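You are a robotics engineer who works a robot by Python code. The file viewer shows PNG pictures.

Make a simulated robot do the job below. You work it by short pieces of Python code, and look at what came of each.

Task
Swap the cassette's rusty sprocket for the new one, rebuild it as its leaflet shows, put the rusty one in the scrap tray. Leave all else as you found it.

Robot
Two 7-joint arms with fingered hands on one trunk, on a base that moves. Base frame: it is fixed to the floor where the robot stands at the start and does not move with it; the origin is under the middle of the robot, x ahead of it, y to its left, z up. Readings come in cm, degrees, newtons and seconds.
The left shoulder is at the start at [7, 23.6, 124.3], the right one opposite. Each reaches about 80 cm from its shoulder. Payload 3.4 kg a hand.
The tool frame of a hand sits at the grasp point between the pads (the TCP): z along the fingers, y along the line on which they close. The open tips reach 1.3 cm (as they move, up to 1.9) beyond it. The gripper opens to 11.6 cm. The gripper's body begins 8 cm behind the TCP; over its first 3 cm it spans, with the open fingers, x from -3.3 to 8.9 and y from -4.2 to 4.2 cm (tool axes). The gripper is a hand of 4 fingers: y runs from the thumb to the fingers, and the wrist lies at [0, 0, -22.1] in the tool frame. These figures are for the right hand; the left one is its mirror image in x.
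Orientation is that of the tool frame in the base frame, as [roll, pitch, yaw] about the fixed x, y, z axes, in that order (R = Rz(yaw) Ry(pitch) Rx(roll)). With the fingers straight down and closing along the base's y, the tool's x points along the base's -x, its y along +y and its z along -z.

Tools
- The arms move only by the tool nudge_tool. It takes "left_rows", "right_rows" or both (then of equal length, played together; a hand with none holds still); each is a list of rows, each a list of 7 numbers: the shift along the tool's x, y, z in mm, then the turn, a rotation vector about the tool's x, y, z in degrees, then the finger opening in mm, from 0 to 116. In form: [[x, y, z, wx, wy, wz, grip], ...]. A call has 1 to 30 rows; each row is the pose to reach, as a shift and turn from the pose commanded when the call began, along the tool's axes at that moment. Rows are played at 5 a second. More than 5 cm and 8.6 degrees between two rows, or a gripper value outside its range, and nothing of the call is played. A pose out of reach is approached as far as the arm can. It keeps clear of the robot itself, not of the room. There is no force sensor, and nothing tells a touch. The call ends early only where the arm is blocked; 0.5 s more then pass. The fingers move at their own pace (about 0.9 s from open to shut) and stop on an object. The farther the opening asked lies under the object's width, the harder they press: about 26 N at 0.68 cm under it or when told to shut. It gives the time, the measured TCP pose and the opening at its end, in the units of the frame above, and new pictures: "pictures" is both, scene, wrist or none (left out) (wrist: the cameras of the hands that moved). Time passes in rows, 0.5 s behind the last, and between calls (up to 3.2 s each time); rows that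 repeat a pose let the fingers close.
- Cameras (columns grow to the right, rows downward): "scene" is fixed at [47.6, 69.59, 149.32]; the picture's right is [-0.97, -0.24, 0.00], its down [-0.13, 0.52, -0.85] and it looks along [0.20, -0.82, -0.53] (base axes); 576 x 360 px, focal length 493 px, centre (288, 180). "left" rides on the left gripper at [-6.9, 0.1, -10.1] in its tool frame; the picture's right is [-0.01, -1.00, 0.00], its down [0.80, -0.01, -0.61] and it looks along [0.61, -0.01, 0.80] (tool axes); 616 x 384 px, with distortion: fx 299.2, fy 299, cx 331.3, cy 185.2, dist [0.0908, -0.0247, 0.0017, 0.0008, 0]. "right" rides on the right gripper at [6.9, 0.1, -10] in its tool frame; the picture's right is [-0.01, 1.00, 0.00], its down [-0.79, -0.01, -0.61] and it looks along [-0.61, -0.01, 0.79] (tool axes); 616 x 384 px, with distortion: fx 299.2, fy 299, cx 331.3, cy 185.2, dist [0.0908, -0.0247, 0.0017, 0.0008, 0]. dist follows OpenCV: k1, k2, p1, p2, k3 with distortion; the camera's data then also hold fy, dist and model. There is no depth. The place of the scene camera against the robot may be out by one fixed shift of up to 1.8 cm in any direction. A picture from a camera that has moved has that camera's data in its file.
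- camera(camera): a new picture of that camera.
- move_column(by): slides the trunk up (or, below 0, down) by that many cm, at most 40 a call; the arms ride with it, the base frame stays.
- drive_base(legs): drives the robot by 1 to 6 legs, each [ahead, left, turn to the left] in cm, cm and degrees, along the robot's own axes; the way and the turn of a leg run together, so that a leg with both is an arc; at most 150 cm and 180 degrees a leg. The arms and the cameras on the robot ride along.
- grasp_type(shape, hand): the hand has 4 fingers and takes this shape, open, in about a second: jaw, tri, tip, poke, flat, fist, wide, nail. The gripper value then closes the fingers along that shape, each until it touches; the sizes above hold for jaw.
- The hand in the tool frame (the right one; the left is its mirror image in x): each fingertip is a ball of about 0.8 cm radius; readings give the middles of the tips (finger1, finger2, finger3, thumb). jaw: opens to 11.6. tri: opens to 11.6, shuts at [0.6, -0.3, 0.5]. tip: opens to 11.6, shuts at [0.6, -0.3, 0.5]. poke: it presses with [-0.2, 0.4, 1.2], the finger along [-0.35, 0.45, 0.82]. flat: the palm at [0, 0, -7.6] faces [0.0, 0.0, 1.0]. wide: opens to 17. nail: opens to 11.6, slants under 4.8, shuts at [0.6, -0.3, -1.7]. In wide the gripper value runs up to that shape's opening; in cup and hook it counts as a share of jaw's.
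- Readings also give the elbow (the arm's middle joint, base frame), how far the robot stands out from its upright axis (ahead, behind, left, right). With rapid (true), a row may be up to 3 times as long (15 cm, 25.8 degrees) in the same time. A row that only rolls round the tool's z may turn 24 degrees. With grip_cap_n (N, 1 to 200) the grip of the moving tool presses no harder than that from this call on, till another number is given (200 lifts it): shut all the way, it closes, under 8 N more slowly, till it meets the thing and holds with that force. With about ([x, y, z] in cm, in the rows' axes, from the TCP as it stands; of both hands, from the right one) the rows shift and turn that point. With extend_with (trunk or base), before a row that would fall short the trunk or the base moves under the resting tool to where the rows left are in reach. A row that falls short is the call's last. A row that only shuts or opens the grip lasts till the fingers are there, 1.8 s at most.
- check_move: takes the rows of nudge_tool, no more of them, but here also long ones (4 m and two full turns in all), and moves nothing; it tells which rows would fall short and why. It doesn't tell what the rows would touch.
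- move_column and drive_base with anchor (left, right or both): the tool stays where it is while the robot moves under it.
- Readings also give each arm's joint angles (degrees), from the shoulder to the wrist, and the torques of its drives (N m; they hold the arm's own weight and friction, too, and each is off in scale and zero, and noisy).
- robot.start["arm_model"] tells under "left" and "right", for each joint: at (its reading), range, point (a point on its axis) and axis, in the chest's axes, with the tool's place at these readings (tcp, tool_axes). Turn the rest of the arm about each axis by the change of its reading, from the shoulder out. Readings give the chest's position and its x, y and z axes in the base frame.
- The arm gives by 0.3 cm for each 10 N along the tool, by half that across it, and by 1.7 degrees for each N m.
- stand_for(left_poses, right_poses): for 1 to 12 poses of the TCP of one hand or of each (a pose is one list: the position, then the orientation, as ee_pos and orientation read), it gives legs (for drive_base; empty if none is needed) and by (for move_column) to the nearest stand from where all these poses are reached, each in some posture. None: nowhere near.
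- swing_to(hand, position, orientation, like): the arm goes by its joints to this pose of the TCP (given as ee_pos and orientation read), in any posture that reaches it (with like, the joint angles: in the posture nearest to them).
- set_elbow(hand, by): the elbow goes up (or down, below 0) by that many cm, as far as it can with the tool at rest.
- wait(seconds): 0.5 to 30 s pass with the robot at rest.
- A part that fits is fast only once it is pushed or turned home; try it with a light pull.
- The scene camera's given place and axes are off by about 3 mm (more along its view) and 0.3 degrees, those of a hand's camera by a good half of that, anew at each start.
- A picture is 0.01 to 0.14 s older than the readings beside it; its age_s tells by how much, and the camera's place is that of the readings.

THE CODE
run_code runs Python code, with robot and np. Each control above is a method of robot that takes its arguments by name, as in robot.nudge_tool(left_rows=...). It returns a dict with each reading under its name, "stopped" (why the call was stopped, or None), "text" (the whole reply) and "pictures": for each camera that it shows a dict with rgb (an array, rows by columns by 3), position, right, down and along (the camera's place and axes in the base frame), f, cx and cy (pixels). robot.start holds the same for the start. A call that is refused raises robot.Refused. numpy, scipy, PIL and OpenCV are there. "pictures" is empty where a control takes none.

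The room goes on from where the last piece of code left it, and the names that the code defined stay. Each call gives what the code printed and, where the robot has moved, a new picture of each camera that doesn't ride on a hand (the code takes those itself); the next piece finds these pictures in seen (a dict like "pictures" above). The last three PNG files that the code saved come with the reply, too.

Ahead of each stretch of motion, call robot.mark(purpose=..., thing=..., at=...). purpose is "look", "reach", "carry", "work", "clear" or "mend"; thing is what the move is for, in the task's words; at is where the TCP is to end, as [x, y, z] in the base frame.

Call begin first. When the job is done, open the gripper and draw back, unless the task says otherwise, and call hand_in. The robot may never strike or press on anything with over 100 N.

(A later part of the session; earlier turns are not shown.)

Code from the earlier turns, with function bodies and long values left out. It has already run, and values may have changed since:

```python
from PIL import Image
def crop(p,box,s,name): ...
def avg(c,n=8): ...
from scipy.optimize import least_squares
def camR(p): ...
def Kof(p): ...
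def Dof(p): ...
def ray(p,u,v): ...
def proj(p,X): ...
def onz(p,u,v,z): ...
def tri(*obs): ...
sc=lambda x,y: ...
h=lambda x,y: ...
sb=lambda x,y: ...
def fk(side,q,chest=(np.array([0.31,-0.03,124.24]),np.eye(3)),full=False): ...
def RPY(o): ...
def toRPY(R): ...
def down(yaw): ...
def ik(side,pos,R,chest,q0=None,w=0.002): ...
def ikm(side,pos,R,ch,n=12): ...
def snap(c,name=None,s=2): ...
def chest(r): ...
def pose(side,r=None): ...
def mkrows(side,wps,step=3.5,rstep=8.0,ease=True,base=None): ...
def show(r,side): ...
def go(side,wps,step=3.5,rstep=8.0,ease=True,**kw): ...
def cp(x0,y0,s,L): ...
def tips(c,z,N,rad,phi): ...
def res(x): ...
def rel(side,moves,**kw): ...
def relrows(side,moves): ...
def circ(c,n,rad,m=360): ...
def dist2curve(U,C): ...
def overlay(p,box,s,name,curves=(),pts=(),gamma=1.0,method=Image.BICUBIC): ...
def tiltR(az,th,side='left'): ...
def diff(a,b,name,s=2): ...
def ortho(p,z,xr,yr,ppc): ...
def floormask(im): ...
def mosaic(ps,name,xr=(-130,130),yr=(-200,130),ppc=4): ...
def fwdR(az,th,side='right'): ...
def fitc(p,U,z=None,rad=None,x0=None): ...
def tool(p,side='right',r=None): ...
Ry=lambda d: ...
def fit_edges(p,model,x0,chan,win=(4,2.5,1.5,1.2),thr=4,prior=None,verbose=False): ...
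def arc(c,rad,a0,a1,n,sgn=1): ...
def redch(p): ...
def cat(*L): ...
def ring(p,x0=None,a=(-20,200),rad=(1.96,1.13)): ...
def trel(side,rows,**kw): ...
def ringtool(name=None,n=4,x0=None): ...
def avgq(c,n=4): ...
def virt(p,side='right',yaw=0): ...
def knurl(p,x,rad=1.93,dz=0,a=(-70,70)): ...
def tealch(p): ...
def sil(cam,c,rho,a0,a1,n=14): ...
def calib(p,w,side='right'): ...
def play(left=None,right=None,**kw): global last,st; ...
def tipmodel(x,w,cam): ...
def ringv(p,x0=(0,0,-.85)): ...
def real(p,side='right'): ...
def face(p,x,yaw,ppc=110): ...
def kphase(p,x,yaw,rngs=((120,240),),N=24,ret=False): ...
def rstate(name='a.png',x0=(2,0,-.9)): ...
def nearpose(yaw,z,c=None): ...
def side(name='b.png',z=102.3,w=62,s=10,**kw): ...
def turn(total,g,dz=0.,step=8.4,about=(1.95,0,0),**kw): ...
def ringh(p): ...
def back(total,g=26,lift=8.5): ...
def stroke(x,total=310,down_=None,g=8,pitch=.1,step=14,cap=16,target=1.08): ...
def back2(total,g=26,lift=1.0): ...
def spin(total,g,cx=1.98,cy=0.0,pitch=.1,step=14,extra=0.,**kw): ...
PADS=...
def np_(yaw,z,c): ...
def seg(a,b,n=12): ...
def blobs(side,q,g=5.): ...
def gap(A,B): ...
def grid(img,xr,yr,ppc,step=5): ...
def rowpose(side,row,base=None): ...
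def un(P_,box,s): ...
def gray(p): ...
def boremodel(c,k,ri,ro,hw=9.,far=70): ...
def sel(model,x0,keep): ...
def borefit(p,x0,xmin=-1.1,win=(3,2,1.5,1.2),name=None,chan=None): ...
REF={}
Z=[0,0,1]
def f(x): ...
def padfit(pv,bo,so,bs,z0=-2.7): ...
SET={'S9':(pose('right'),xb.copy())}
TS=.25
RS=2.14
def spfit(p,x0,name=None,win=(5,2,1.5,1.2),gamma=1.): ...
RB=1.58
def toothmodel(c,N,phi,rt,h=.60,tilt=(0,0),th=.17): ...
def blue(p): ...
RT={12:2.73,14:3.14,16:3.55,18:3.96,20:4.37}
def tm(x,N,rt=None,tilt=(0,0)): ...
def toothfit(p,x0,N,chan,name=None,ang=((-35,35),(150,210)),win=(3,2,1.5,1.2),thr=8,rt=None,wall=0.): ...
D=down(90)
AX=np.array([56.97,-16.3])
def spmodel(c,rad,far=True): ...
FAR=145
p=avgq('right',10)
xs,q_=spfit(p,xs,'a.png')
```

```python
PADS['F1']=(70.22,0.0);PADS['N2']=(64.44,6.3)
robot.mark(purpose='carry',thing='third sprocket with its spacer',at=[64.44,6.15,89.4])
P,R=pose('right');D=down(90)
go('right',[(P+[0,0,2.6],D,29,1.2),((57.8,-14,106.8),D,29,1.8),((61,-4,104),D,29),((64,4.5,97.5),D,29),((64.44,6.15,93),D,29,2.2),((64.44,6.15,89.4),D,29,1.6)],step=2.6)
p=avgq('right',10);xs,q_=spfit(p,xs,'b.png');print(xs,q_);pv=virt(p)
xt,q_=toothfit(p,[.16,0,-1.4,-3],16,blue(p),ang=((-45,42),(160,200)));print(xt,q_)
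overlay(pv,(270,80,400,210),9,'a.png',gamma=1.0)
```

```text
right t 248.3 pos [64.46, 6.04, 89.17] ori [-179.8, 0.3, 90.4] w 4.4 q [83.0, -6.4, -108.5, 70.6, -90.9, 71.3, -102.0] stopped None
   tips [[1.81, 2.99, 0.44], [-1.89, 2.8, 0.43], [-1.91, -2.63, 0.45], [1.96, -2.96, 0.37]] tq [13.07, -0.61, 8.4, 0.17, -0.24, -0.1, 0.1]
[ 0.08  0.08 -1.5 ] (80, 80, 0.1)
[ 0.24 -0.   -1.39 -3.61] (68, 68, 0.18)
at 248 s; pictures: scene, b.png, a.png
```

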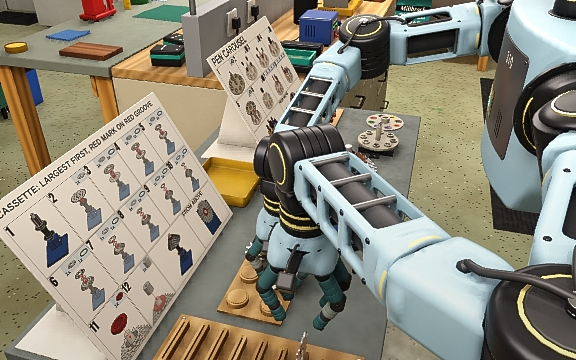

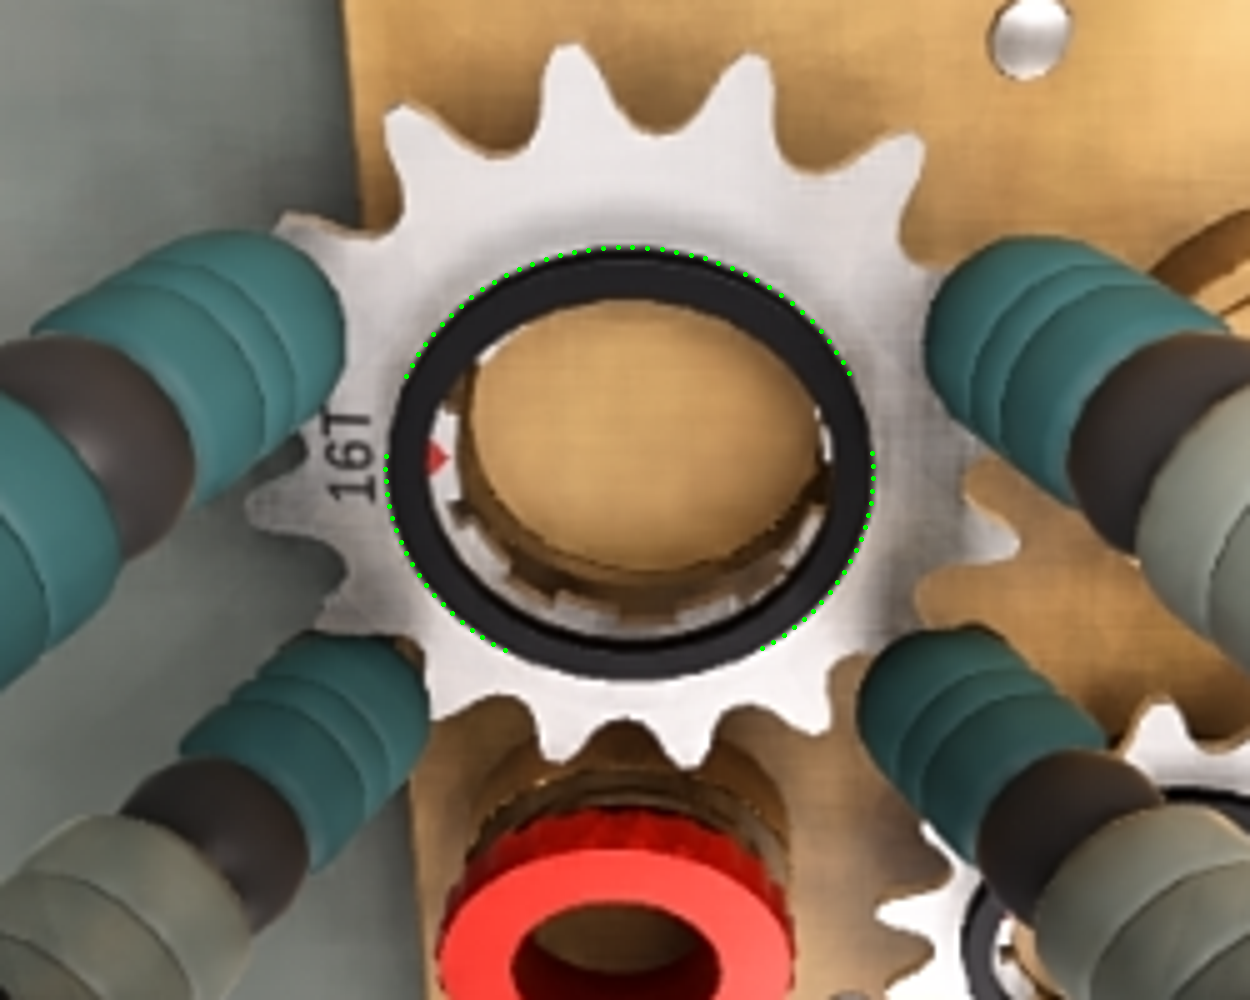

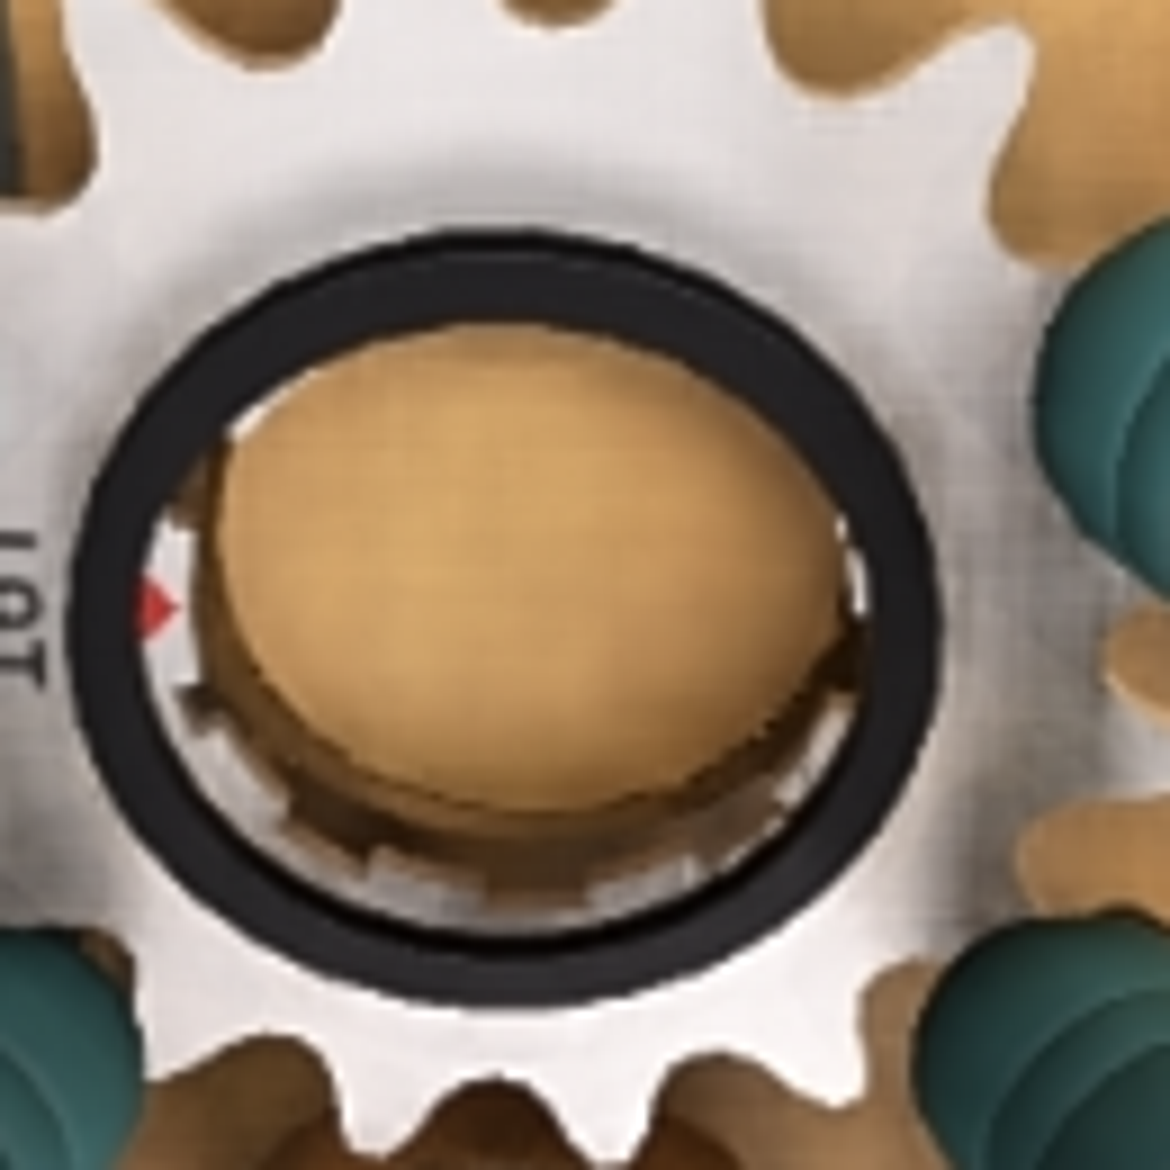

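```python
bo=un([(218,520),(228,600),(275,685),(350,752),(450,798),(540,808),(640,792),(730,745),(800,680),(840,600)],(270,80),9)
xp=least_squares(lambda x:dist2curve(bo,proj(pv,circ(x,Z,RB))),[0,0,-2]).x;print(xp,[fitc(pv,bo,z=z) for z in(-1.85,-1.95)])
xp=np.r_[fitc(pv,bo,z=-1.92)[0][:2],-1.92]
cs=np.array([xt[0]-(1.49+xt[2])*.59,xt[1],-1.49]);dx,dy=(xp[0]-cs[0])*10,-(xp[1]-cs[1])*10;print(cs,dx,dy)
robot.mark(purpose='carry',thing='third sprocket with its spacer',at=[64.45,6.15,88.8])
trel('right',[[dx,dy,1.5,0,0,0,29],[dx,dy,4,0,0,0,29],[dx,dy,6.0,0,0,0,29]])
p=avgq('right',10);xs,q_=spfit(p,xs);print(xs,q_);pv=virt(p)
overlay(pv,(270,80,400,210),9,'a.png',gamma=1.0)
```

```text
[ 0.42 -0.07 -1.87] [(array([ 0.43, -0.07,  1.58]), 0.12), (array([ 0.37, -0.07,  1.59]), 0.12)]
[ 0.18 -0.   -1.49] 2.0662087928801496 0.7037049257551402
right t 249.1 pos [64.43, 6.35, 88.94] ori [-179.9, 0.3, 90.3] w 4.39 q [82.4, -7.2, -108.6, 69.1, -91.0, 71.1, -102.5] stopped None
   tips [[1.81, 2.99, 0.44], [-1.89, 2.8, 0.43], [-1.91, -2.63, 0.45], [1.96, -2.96, 0.37]] tq [10.25, -1.88, 6.28, -0.06, -0.11, -0.29, 0.03]
[ 0.07  0.07 -1.49] (80, 80, 0.1)
at 249 s; pictures: scene, a.png
```

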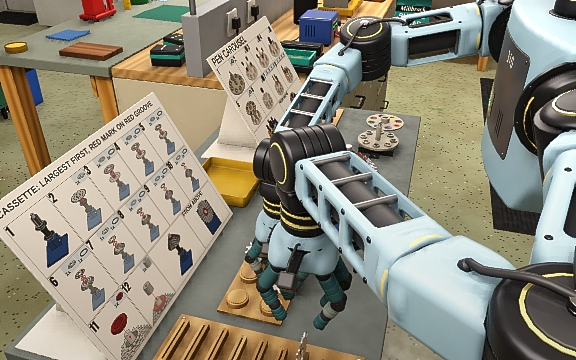

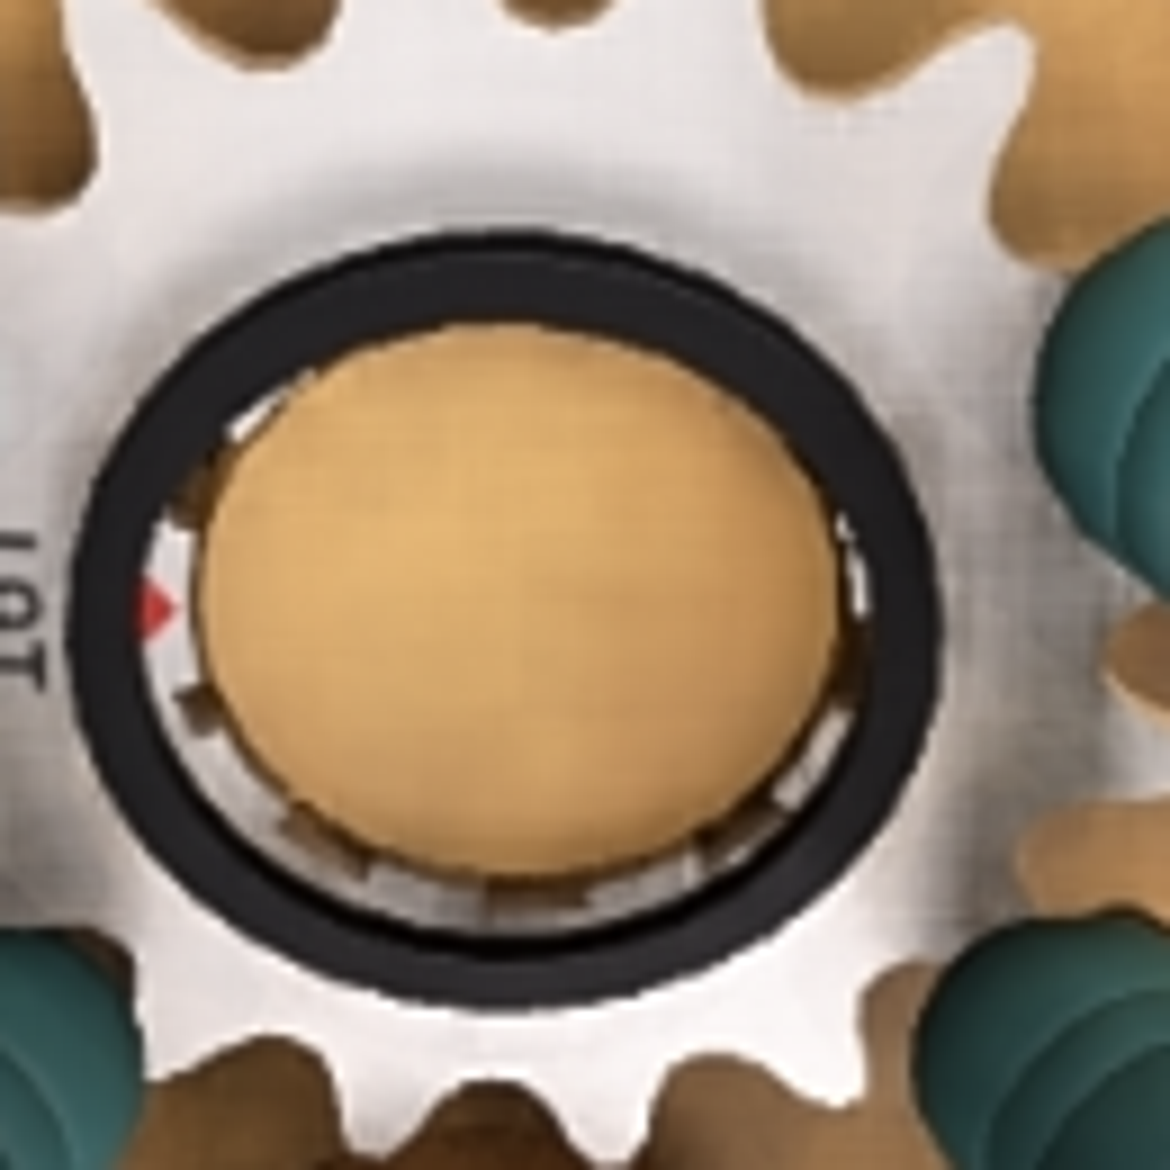

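```python
SET['S7']=(pose('right'),xs.copy())
robot.mark(purpose='clear',thing='third sprocket',at=[64.45,6.35,90])
trel('right',[[0,0,-2,0,0,0,29],[0,0,-2,0,0,0,52],[0,0,-12,0,0,0,54]])
p=avgq('right',8);xs,q_=spfit(p,[.1,.07,-2.3],'c.png');print(xs,q_,toothfit(p,[.3,.0,-2.2,-3.6],16,blue(p),ang=((-60,60),(140,220)),win=(5,3,2,1.2)))
robot.mark(purpose='reach',thing='rusty sprocket',at=[*AX,102.35])
go('right',[((64.3,5.5,96),down(82),56),((62,-4,104),down(45),62),((57.8,-14,106),down(8),62),((*AX,105.0),down(-2.5),62,2),((*AX,102.35),down(-2.5),62,1.5)],step=3.3)
FAR=125
p=avgq('right',10);overlay(p,(190,0,470,230),4.5,'a.png',gamma=.7)
```

```text
right t 250.9 pos [64.53, 6.44, 89.93] ori [-179.9, 0.3, 90.4] w 4.99 q [83.5, -6.5, -108.0, 70.7, -90.6, 71.8, -101.9] stopped None
   tips [[1.93, 3.12, 0.35], [-1.86, 3.3, 0.4], [-1.83, -3.25, 0.48], [1.83, -3.29, 0.44]] tq [13.44, -1.06, 8.63, 0.02, -0.11, 0.03, 0.05]
[ 0.14  0.02 -2.33] (80, 80, 0.21) (array([ 0.38, -0.05, -2.  , -3.96]), (91, 108, 0.35))
right t 254.6 pos [56.74, -16.4, 102.33] ori [-179.8, -0.2, -2.7] w 6.09 q [105.6, 47.6, -107.5, 130.6, -86.1, 78.6, -6.3] stopped None
   tips [[1.81, 3.88, 0.35], [-1.86, 3.88, 0.35], [-1.86, -3.87, 0.46], [1.89, -3.91, 0.44]] tq [9.82, -1.23, 8.31, -0.01, -0.25, -0.07, 0.08]
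at 255 s; pictures: scene, c.png, a.png
```

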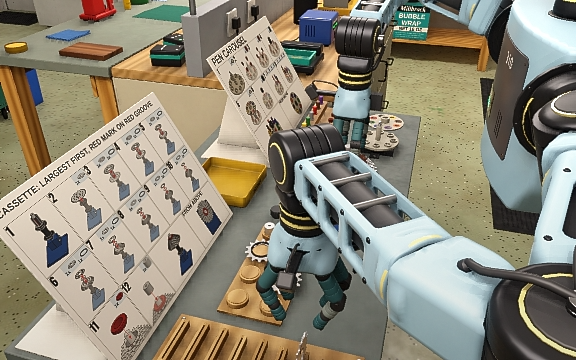

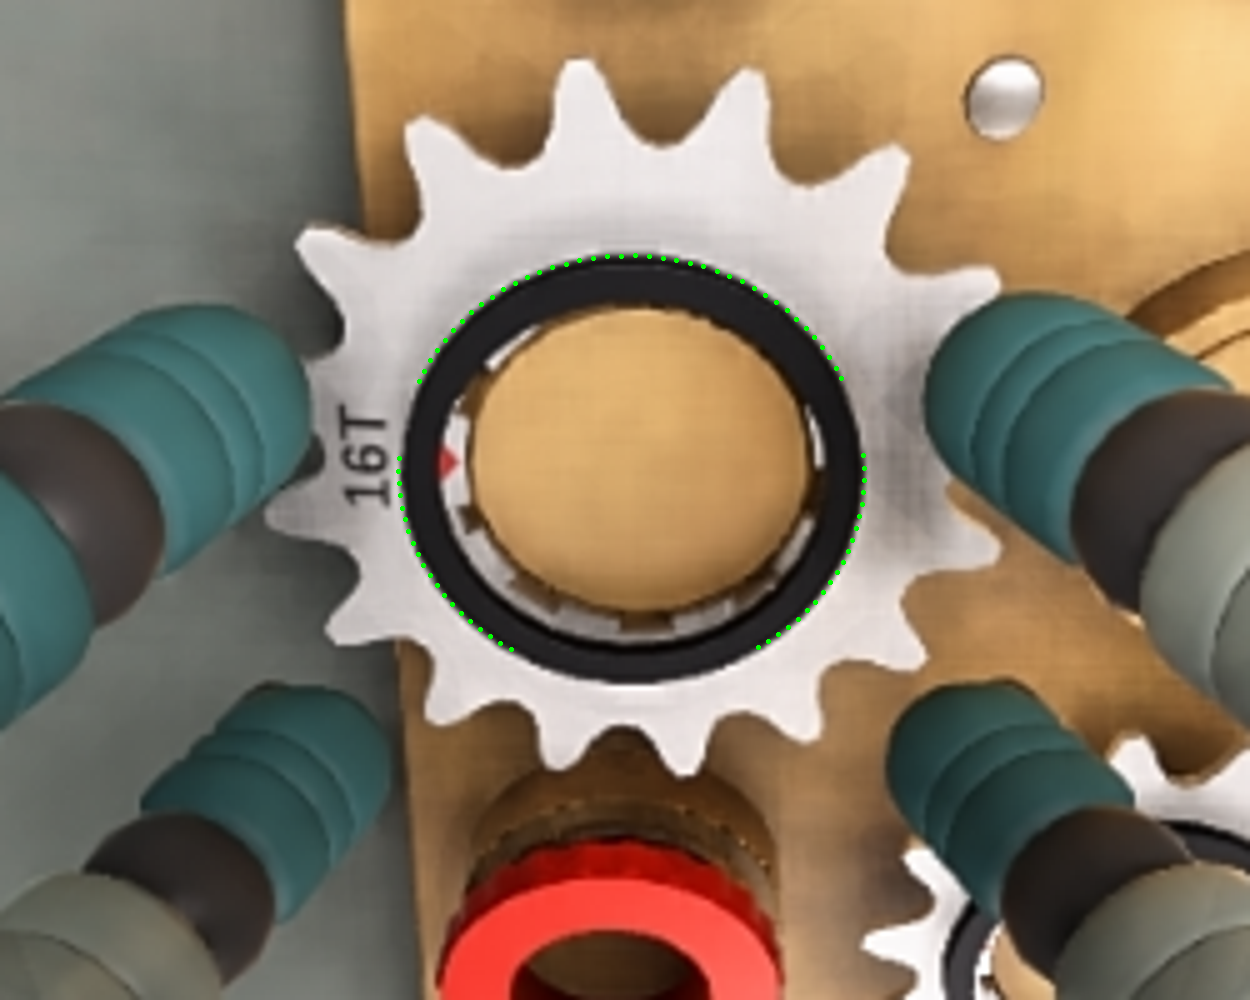

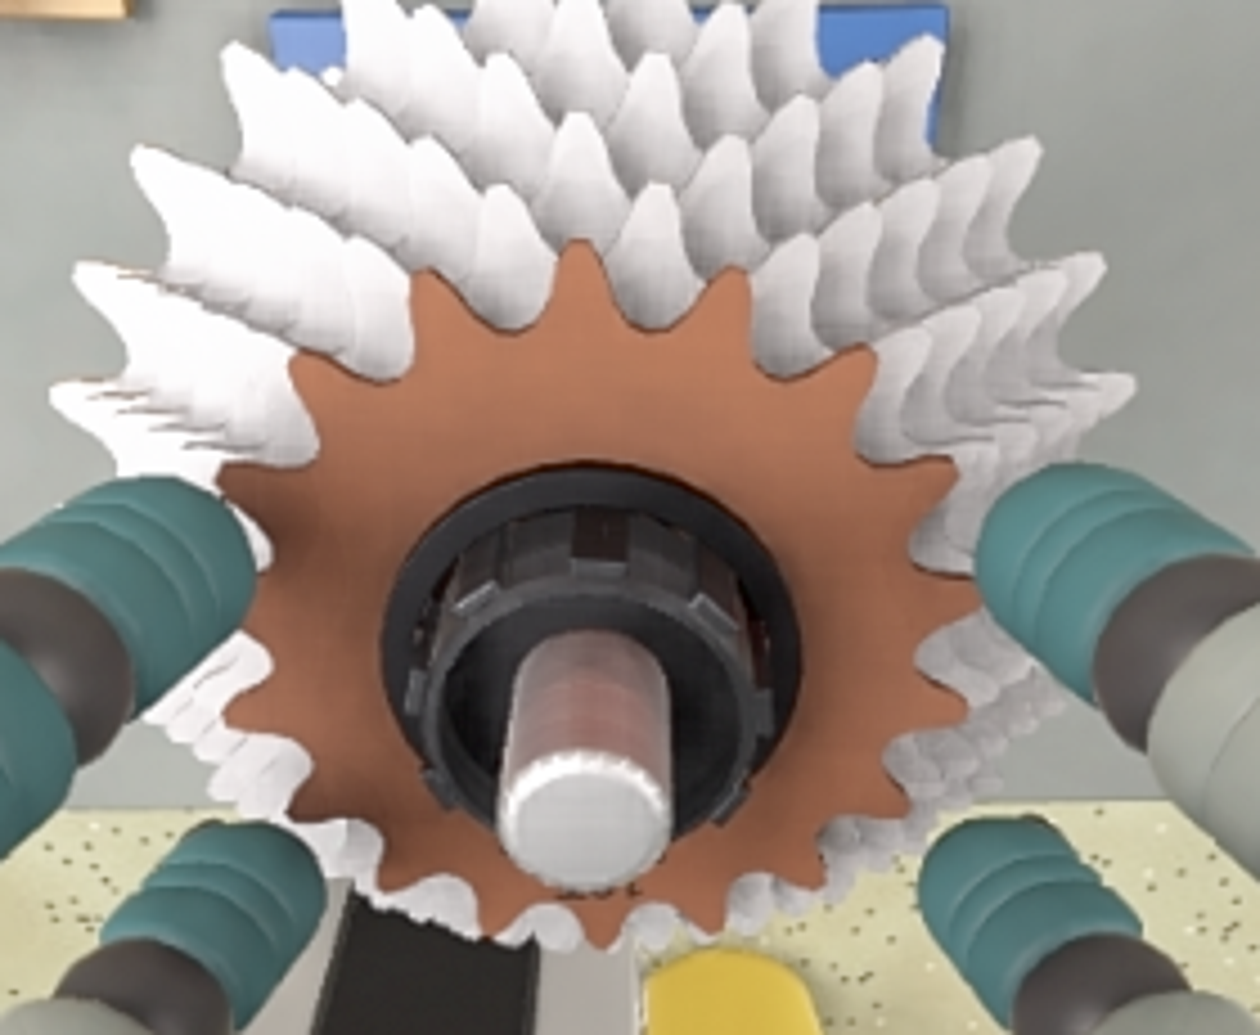

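```python
pRu=p;pv=virt(p)
a_=p['rgb'].astype(float);rust=-a_[...,2]
x0=[0.1,0.05,-2.2,11]
xt,q_=toothfit(p,x0,18,rust,'a.png',ang=((-62,62),(95,265)),win=(5,3,2,1.2),wall=.17);print(xt,q_)
xs,q_=fit_edges(pv,lambda x:spmodel(x[:3],RS),[.1,.05,-2.2],a_[...,0],win=(5,2,1.5,1.2),thr=10);print(xs,q_)
for rt in (3.96,4.0,4.04):print(rt,toothfit(p,xt,18,rust,ang=((-62,62),(95,265)),wall=.17,rt=rt))
```

```text
[ 0.01  0.28 -2.03 10.08] (174, 177, 0.19)
[-0.02  0.29 -2.07] (78, 80, 0.1)
3.96 (array([ 0.01,  0.28, -2.03, 10.08]), (173, 176, 0.2))
4.0 (array([-0.07,  0.29, -2.17, 10.07]), (171, 176, 0.19))
4.04 (array([-0.15,  0.29, -2.31, 10.08]), (169, 176, 0.19))
at 255 s; pictures: a.png
```

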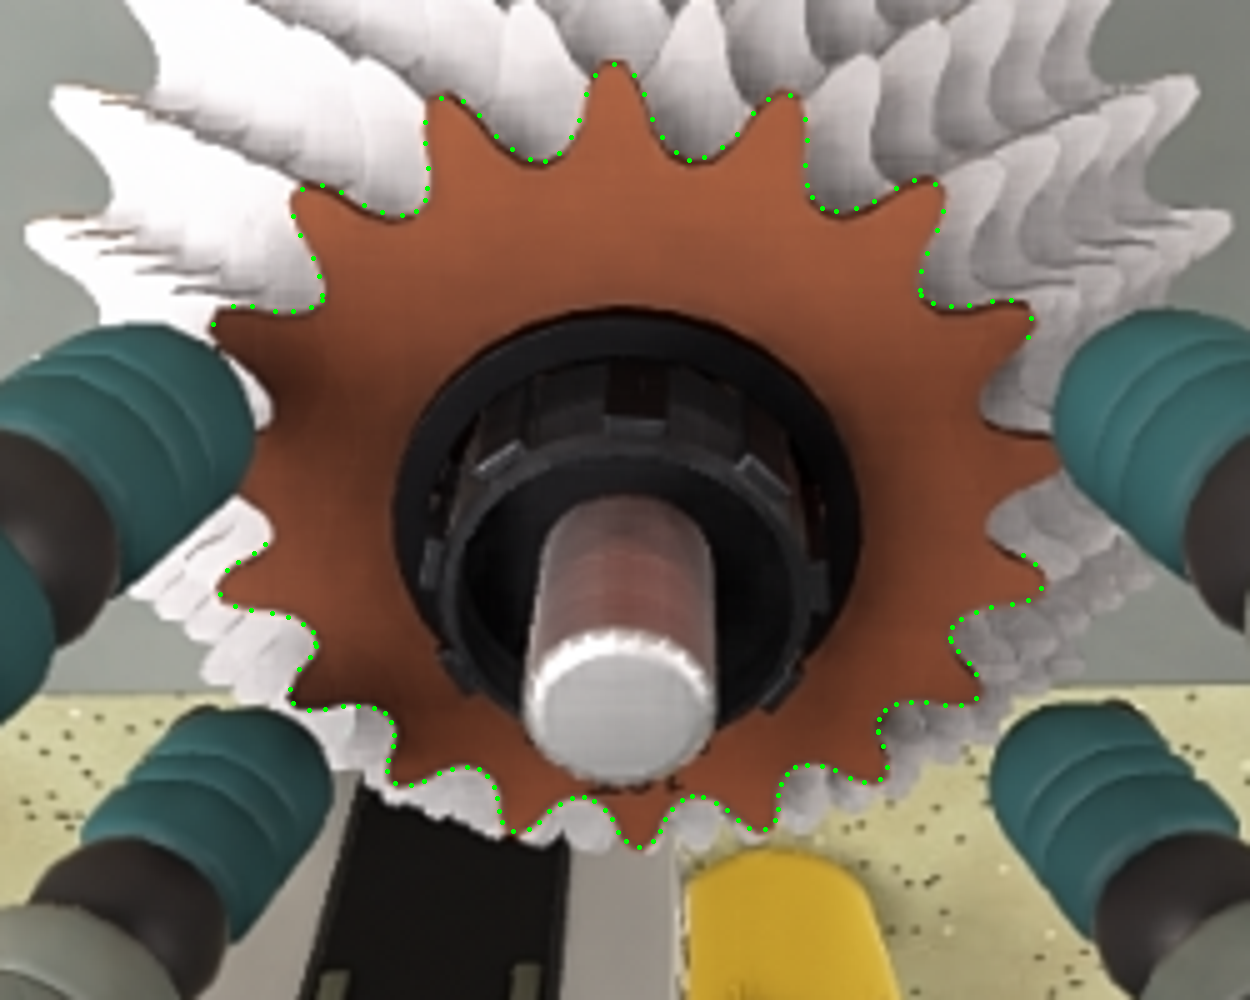

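```python
robot.mark(purpose='reach',thing='rusty sprocket',at=[56.8,-16.15,101.5])
trel('right',[[0.3,-2.8,3.5,0,0,0,62],[0.3,-2.8,8,0,0,0,62],[0.3,-2.8,8,0,0,0,38],[0.3,-2.8,8,0,0,0,38]],grip_cap_n=14)
RT[18]=3.98
def rfit(p,x0,name='a.png'):
    a_=p['rgb'].astype(float)
    xt,q_=toothfit(p,x0,18,-a_[...,2],name,ang=((-45,45),(98,112),(150,210),(248,262)),win=(5,3,2,1.2),wall=.17)
    xs,q2=fit_edges(virt(p),lambda x:spmodel(x[:3],RS),xt[:3],a_[...,0],win=(3,2,1.5,1.2),thr=10);print(xt,q_,xs,q2);return xt,xs
p=avgq('right',10);xt,xs=rfit(p,[-.08,0,-1.4,10])
REF['R_seat']=(p,pose('right'),xt)
```

```text
right t 256.4 pos [56.86, -16.14, 101.7] ori [-179.8, -0.3, -2.7] w 5.11 q [104.7, 46.9, -107.9, 130.1, -87.2, 77.9, -5.9] stopped None
   tips [[1.92, 3.28, 0.45], [-1.93, 3.29, 0.38], [-1.91, -3.26, 0.48], [1.8, -3.4, 0.34]] tq [8.21, -1.29, 5.72, -0.27, -0.28, -0.1, 0.11]
[-0.09  0.03 -1.52 10.13] (104, 107, 0.19) [-0.07  0.03 -1.48] (79, 80, 0.1)
at 256 s; pictures: scene, a.png
```

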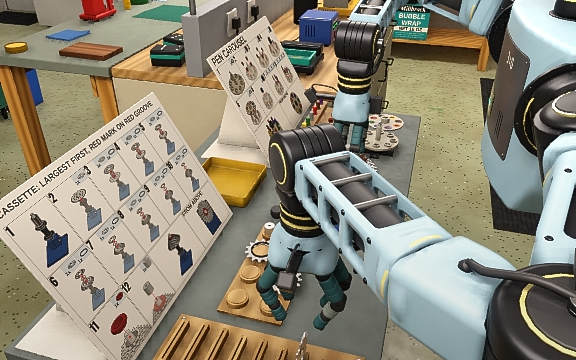

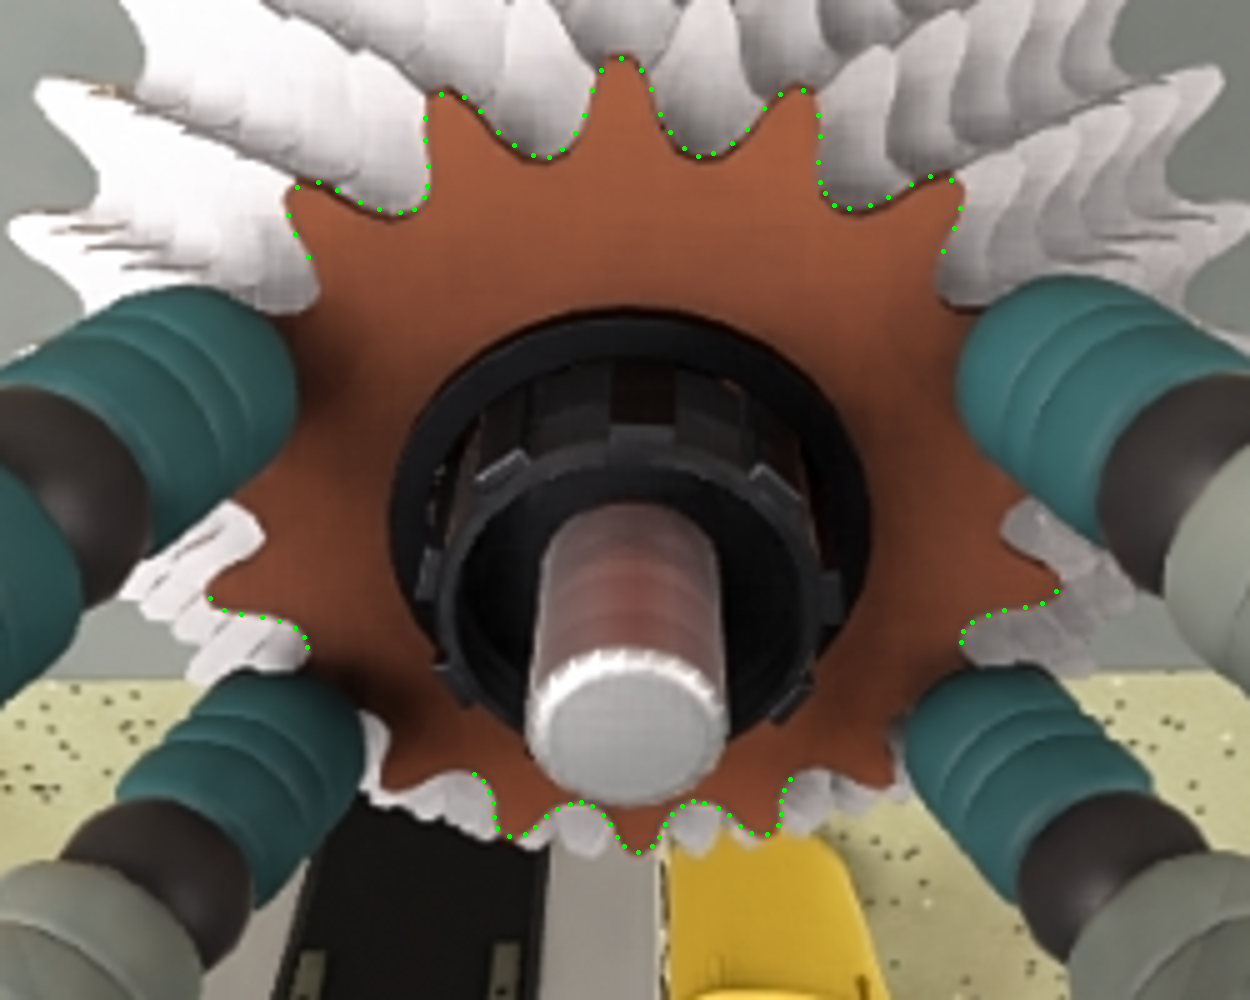

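```python
robot.mark(purpose='carry',thing='rusty sprocket with its spacer',at=[56.85,-16.15,103.3])
trel('right',[[0,0,-z_,0,0,0,38] for z_ in (2.5,6,10,14,18)])
FAR=145
p=avgq('right',10);xt,xs=rfit(p,xt)
REF['R_up']=(p,pose('right'),xt)
Image.fromarray(p['rgb']).resize((1232,768),Image.BICUBIC).save('b.png')
```

```text
right t 258.1 pos [56.89, -16.16, 103.21] ori [-179.7, -0.2, -2.7] w 5.11 q [106.6, 47.1, -106.9, 130.3, -84.6, 79.0, -6.3] stopped None
   tips [[1.92, 3.28, 0.45], [-1.93, 3.29, 0.38], [-1.91, -3.26, 0.48], [1.92, -3.4, 0.37]] tq [10.41, -1.1, 8.63, -0.66, -0.26, 0.03, 0.11]
[-0.09  0.03 -1.55 10.  ] (93, 106, 0.19) [-0.07  0.03 -1.5 ] (80, 80, 0.08)
at 258 s; pictures: scene, a.png, b.png
```

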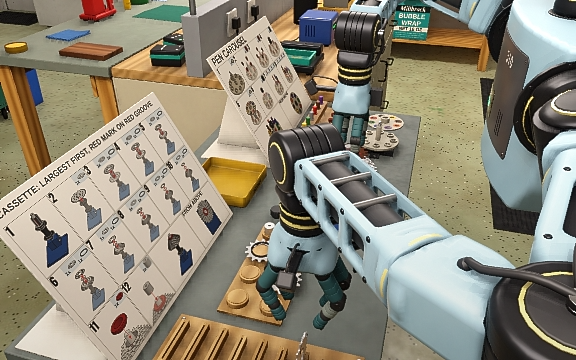

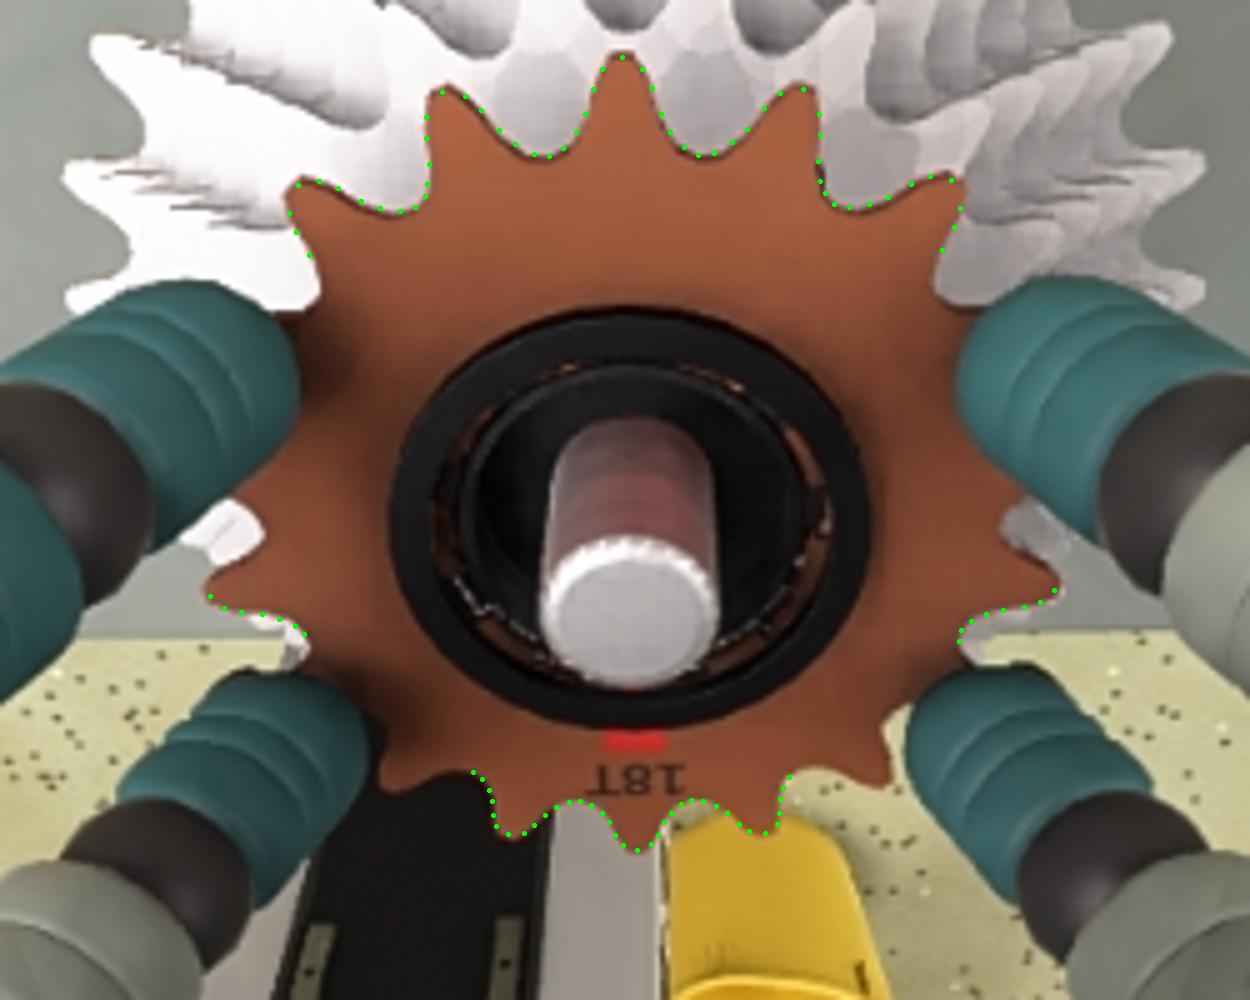

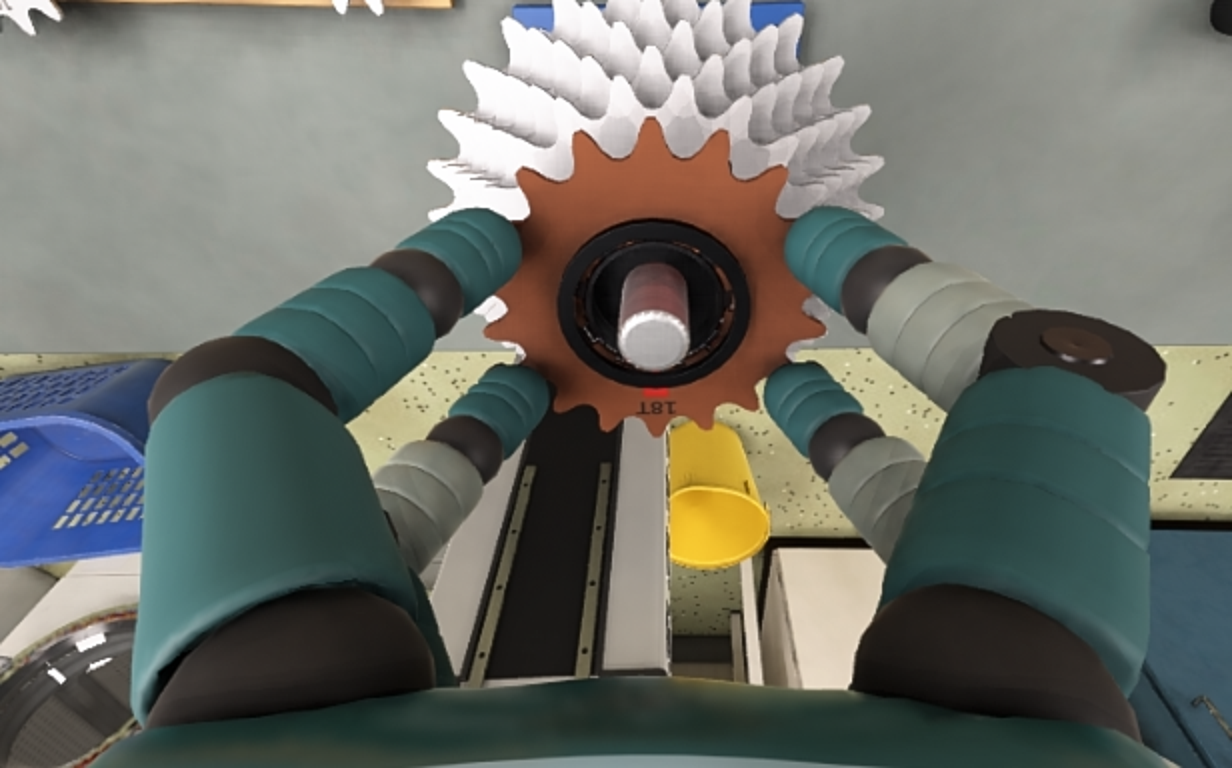

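```python
RSPOT=np.array([69.3,-24.0])
robot.mark(purpose='carry',thing='rusty sprocket with its spacer',at=[*RSPOT,87.4])
P,R=pose('right');D=down(-2.5)
go('right',[(P+[0,0,2.6],D,38,1.2),((58.5,-17,106.8),D,38,1.5),((66,-21.8,104.5),D,38),((69.3,-24,98),D,38),((*RSPOT,92),D,38,2.3),((*RSPOT,88.3),D,38,1.6)],step=2.6)
p=avgq('right',10);xt,xs=rfit(p,xt)
Image.fromarray(p['rgb']).resize((1232,768),Image.BICUBIC).save('b.png')
```

```text
right t 261.8 pos [69.14, -24.04, 88.33] ori [179.7, 0.0, -2.7] w 5.06 q [88.5, 43.8, -115.1, 96.2, -94.4, 64.2, -33.6] stopped None
   tips [[1.92, 3.28, 0.45], [-1.93, 3.29, 0.38], [-1.91, -3.26, 0.48], [1.87, -3.29, 0.48]] tq [12.5, 0.01, 8.45, 0.49, -0.26, -0.1, 0.1]
[-0.06  0.04 -1.54 10.  ] (80, 106, 0.24) [-0.2   0.   -1.52] (80, 80, 0.09)
at 262 s; pictures: scene, a.png, b.png
```

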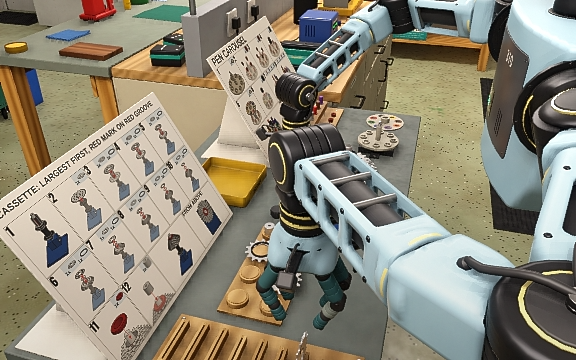

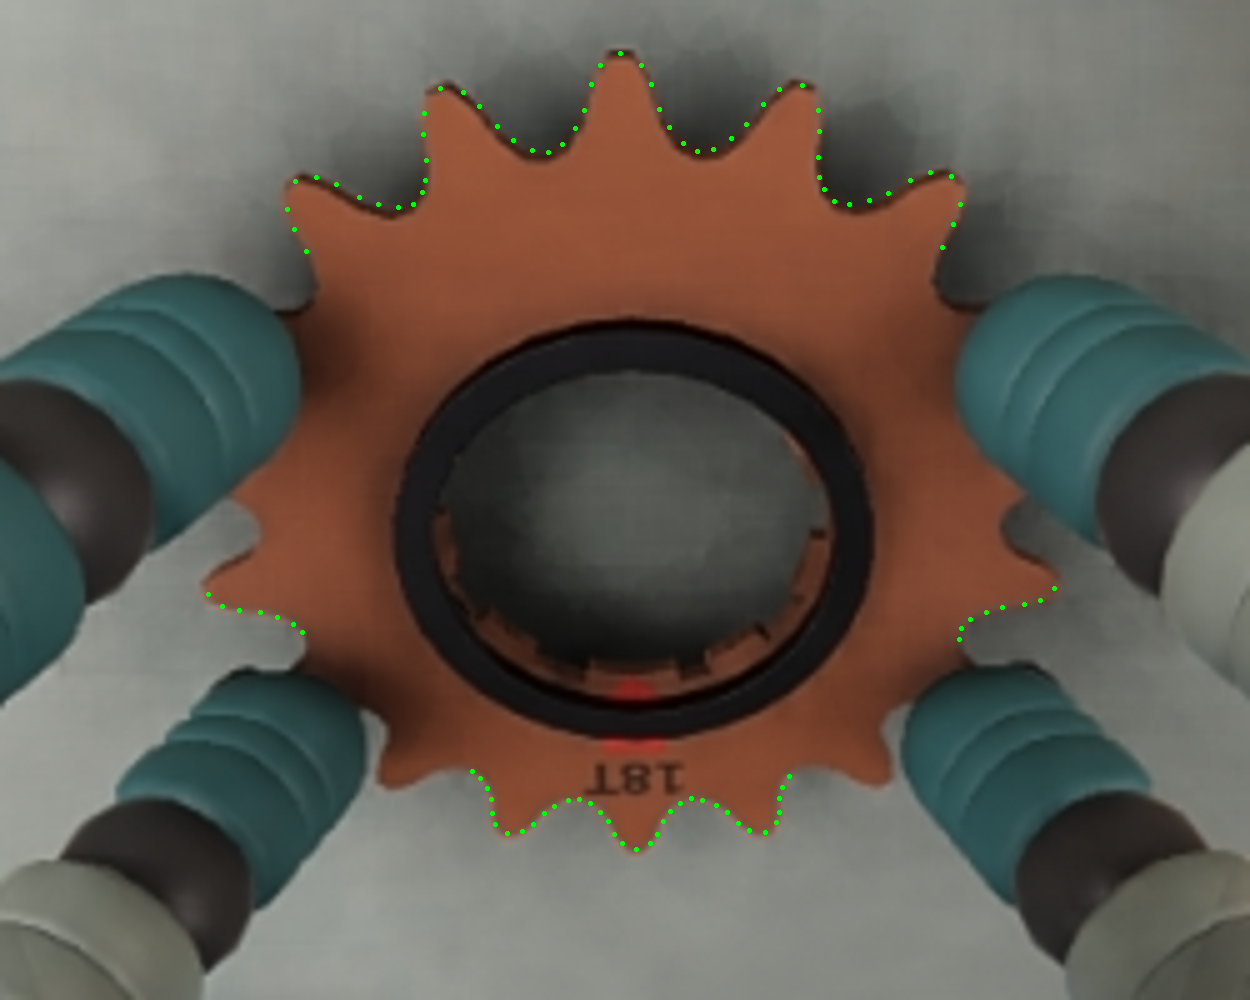

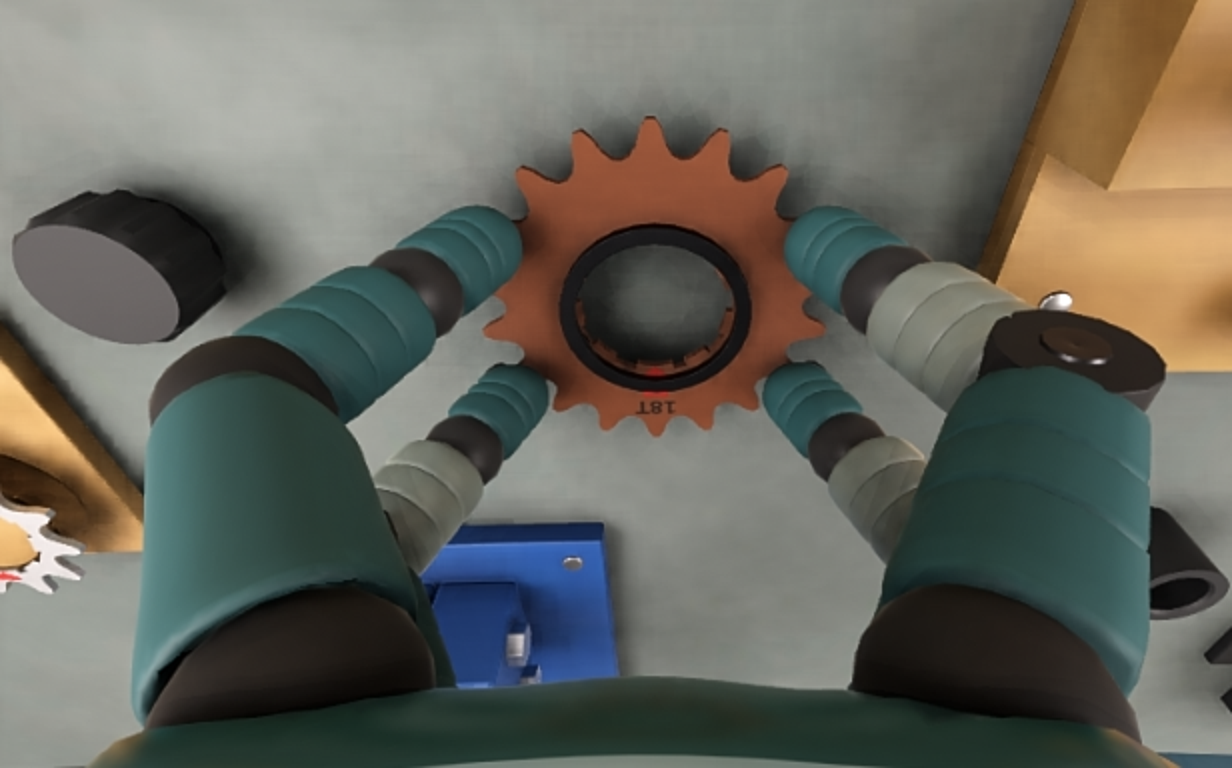

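```python
trel('right',[[0,0,4.5,0,0,0,38],[0,0,8,0,0,0,38],[0,0,10,0,0,0,38]])
p=avgq('right',10);xt,xs=rfit(p,xt)
```

```text
right t 262.5 pos [69.21, -24.08, 87.38] ori [179.7, 0.0, -2.7] w 5.06 q [87.4, 43.2, -115.3, 95.2, -95.0, 63.3, -33.6] stopped None
   tips [[1.92, 3.28, 0.45], [-1.93, 3.29, 0.38], [-1.91, -3.26, 0.48], [1.87, -3.29, 0.48]] tq [11.62, 0.09, 8.18, 0.09, -0.24, -0.12, 0.05]
[-0.06  0.03 -1.53 10.03] (96, 106, 0.25) [-0.2  -0.   -1.52] (80, 80, 0.08)
at 263 s; pictures: scene, a.png
```

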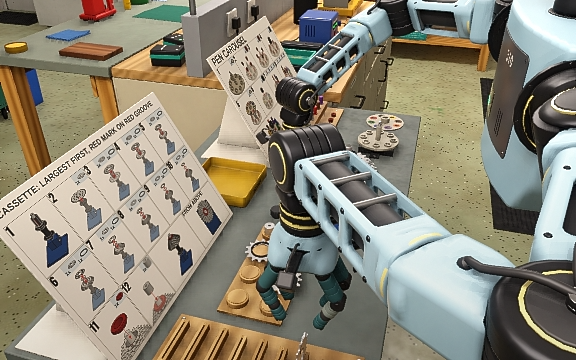

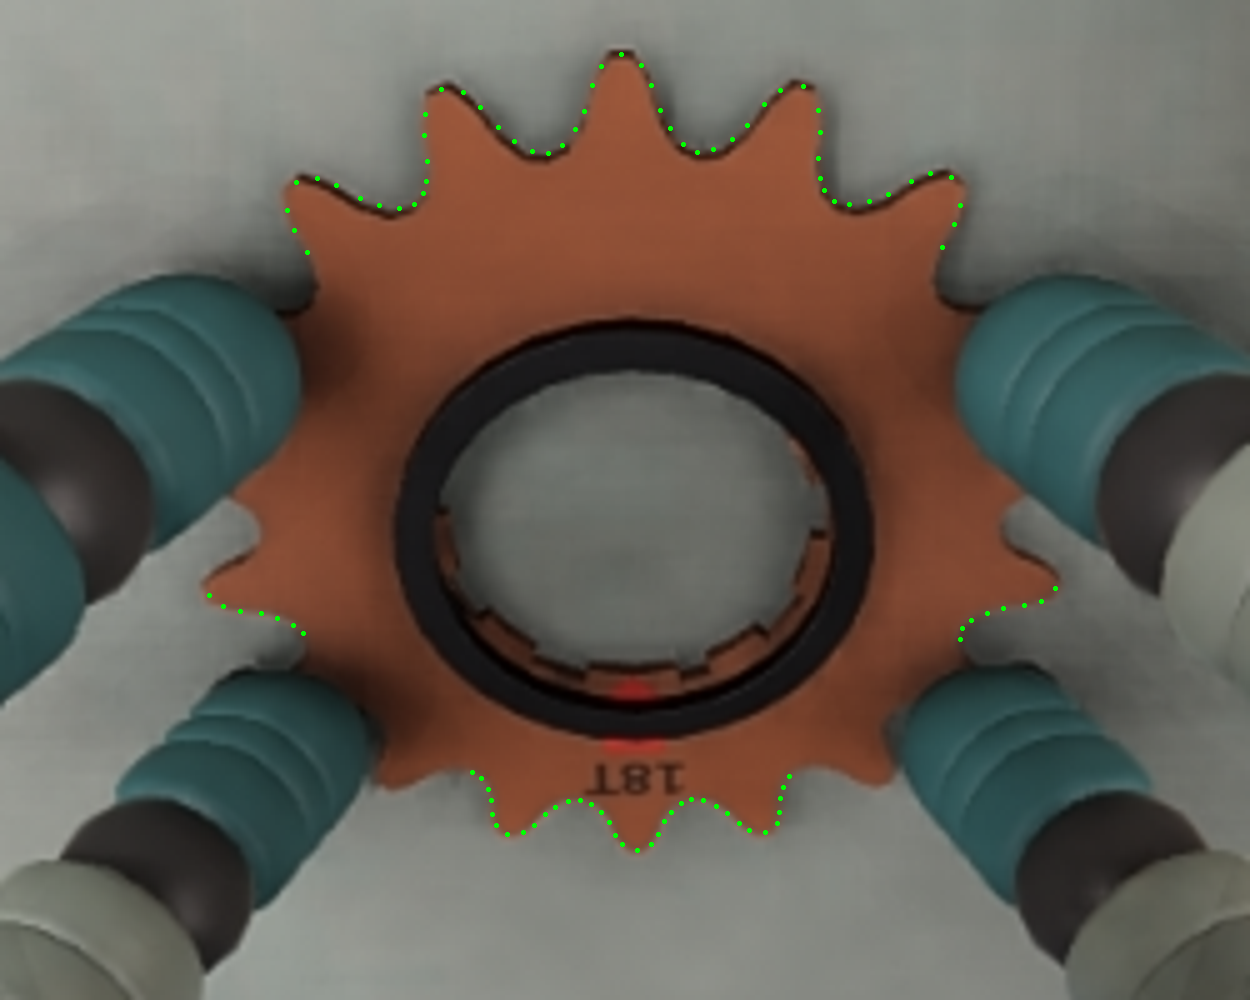

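```python
robot.mark(purpose='clear',thing='rusty sprocket',at=[69.2,-24.05,88.6])
trel('right',[[0,0,.8,0,0,0,38],[0,0,.5,0,0,0,61],[0,0,-12,0,0,0,62]])
p=avgq('right',10);xt,xs=rfit(p,[-.06,.03,-2.75,10]);P,R=pose('right');RU=P+R@(xt[:3]*[1,-1,-1]);SP=P+R@(xs*[1,-1,-1]);print(RU,SP)
pl=avgq('left',10);overlay(pl,(270,0,400,150),7,'b.png')
ps=avgq('scene',6);overlay(ps,(230,290,380,360),8,'c.png')
```

```text
right t 264.2 pos [69.15, -23.98, 88.56] ori [179.7, -0.1, -2.7] w 6.25 q [88.5, 44.0, -114.8, 96.5, -94.5, 64.5, -33.5] stopped None
   tips [[1.93, 4.0, 0.49], [-1.83, 3.86, 0.42], [-1.96, -4.01, 0.35], [1.91, -3.91, 0.33]] tq [12.94, -0.62, 8.91, 0.07, -0.13, 0.01, -0.03]
[-0.02  0.01 -2.63  9.95] (104, 107, 0.21) [-0.15 -0.03 -2.61] (80, 80, 0.1)
[ 69.14 -23.98  85.93] [ 69.   -24.01  85.95]
at 264 s; pictures: scene, a.png, b.png, c.png
```

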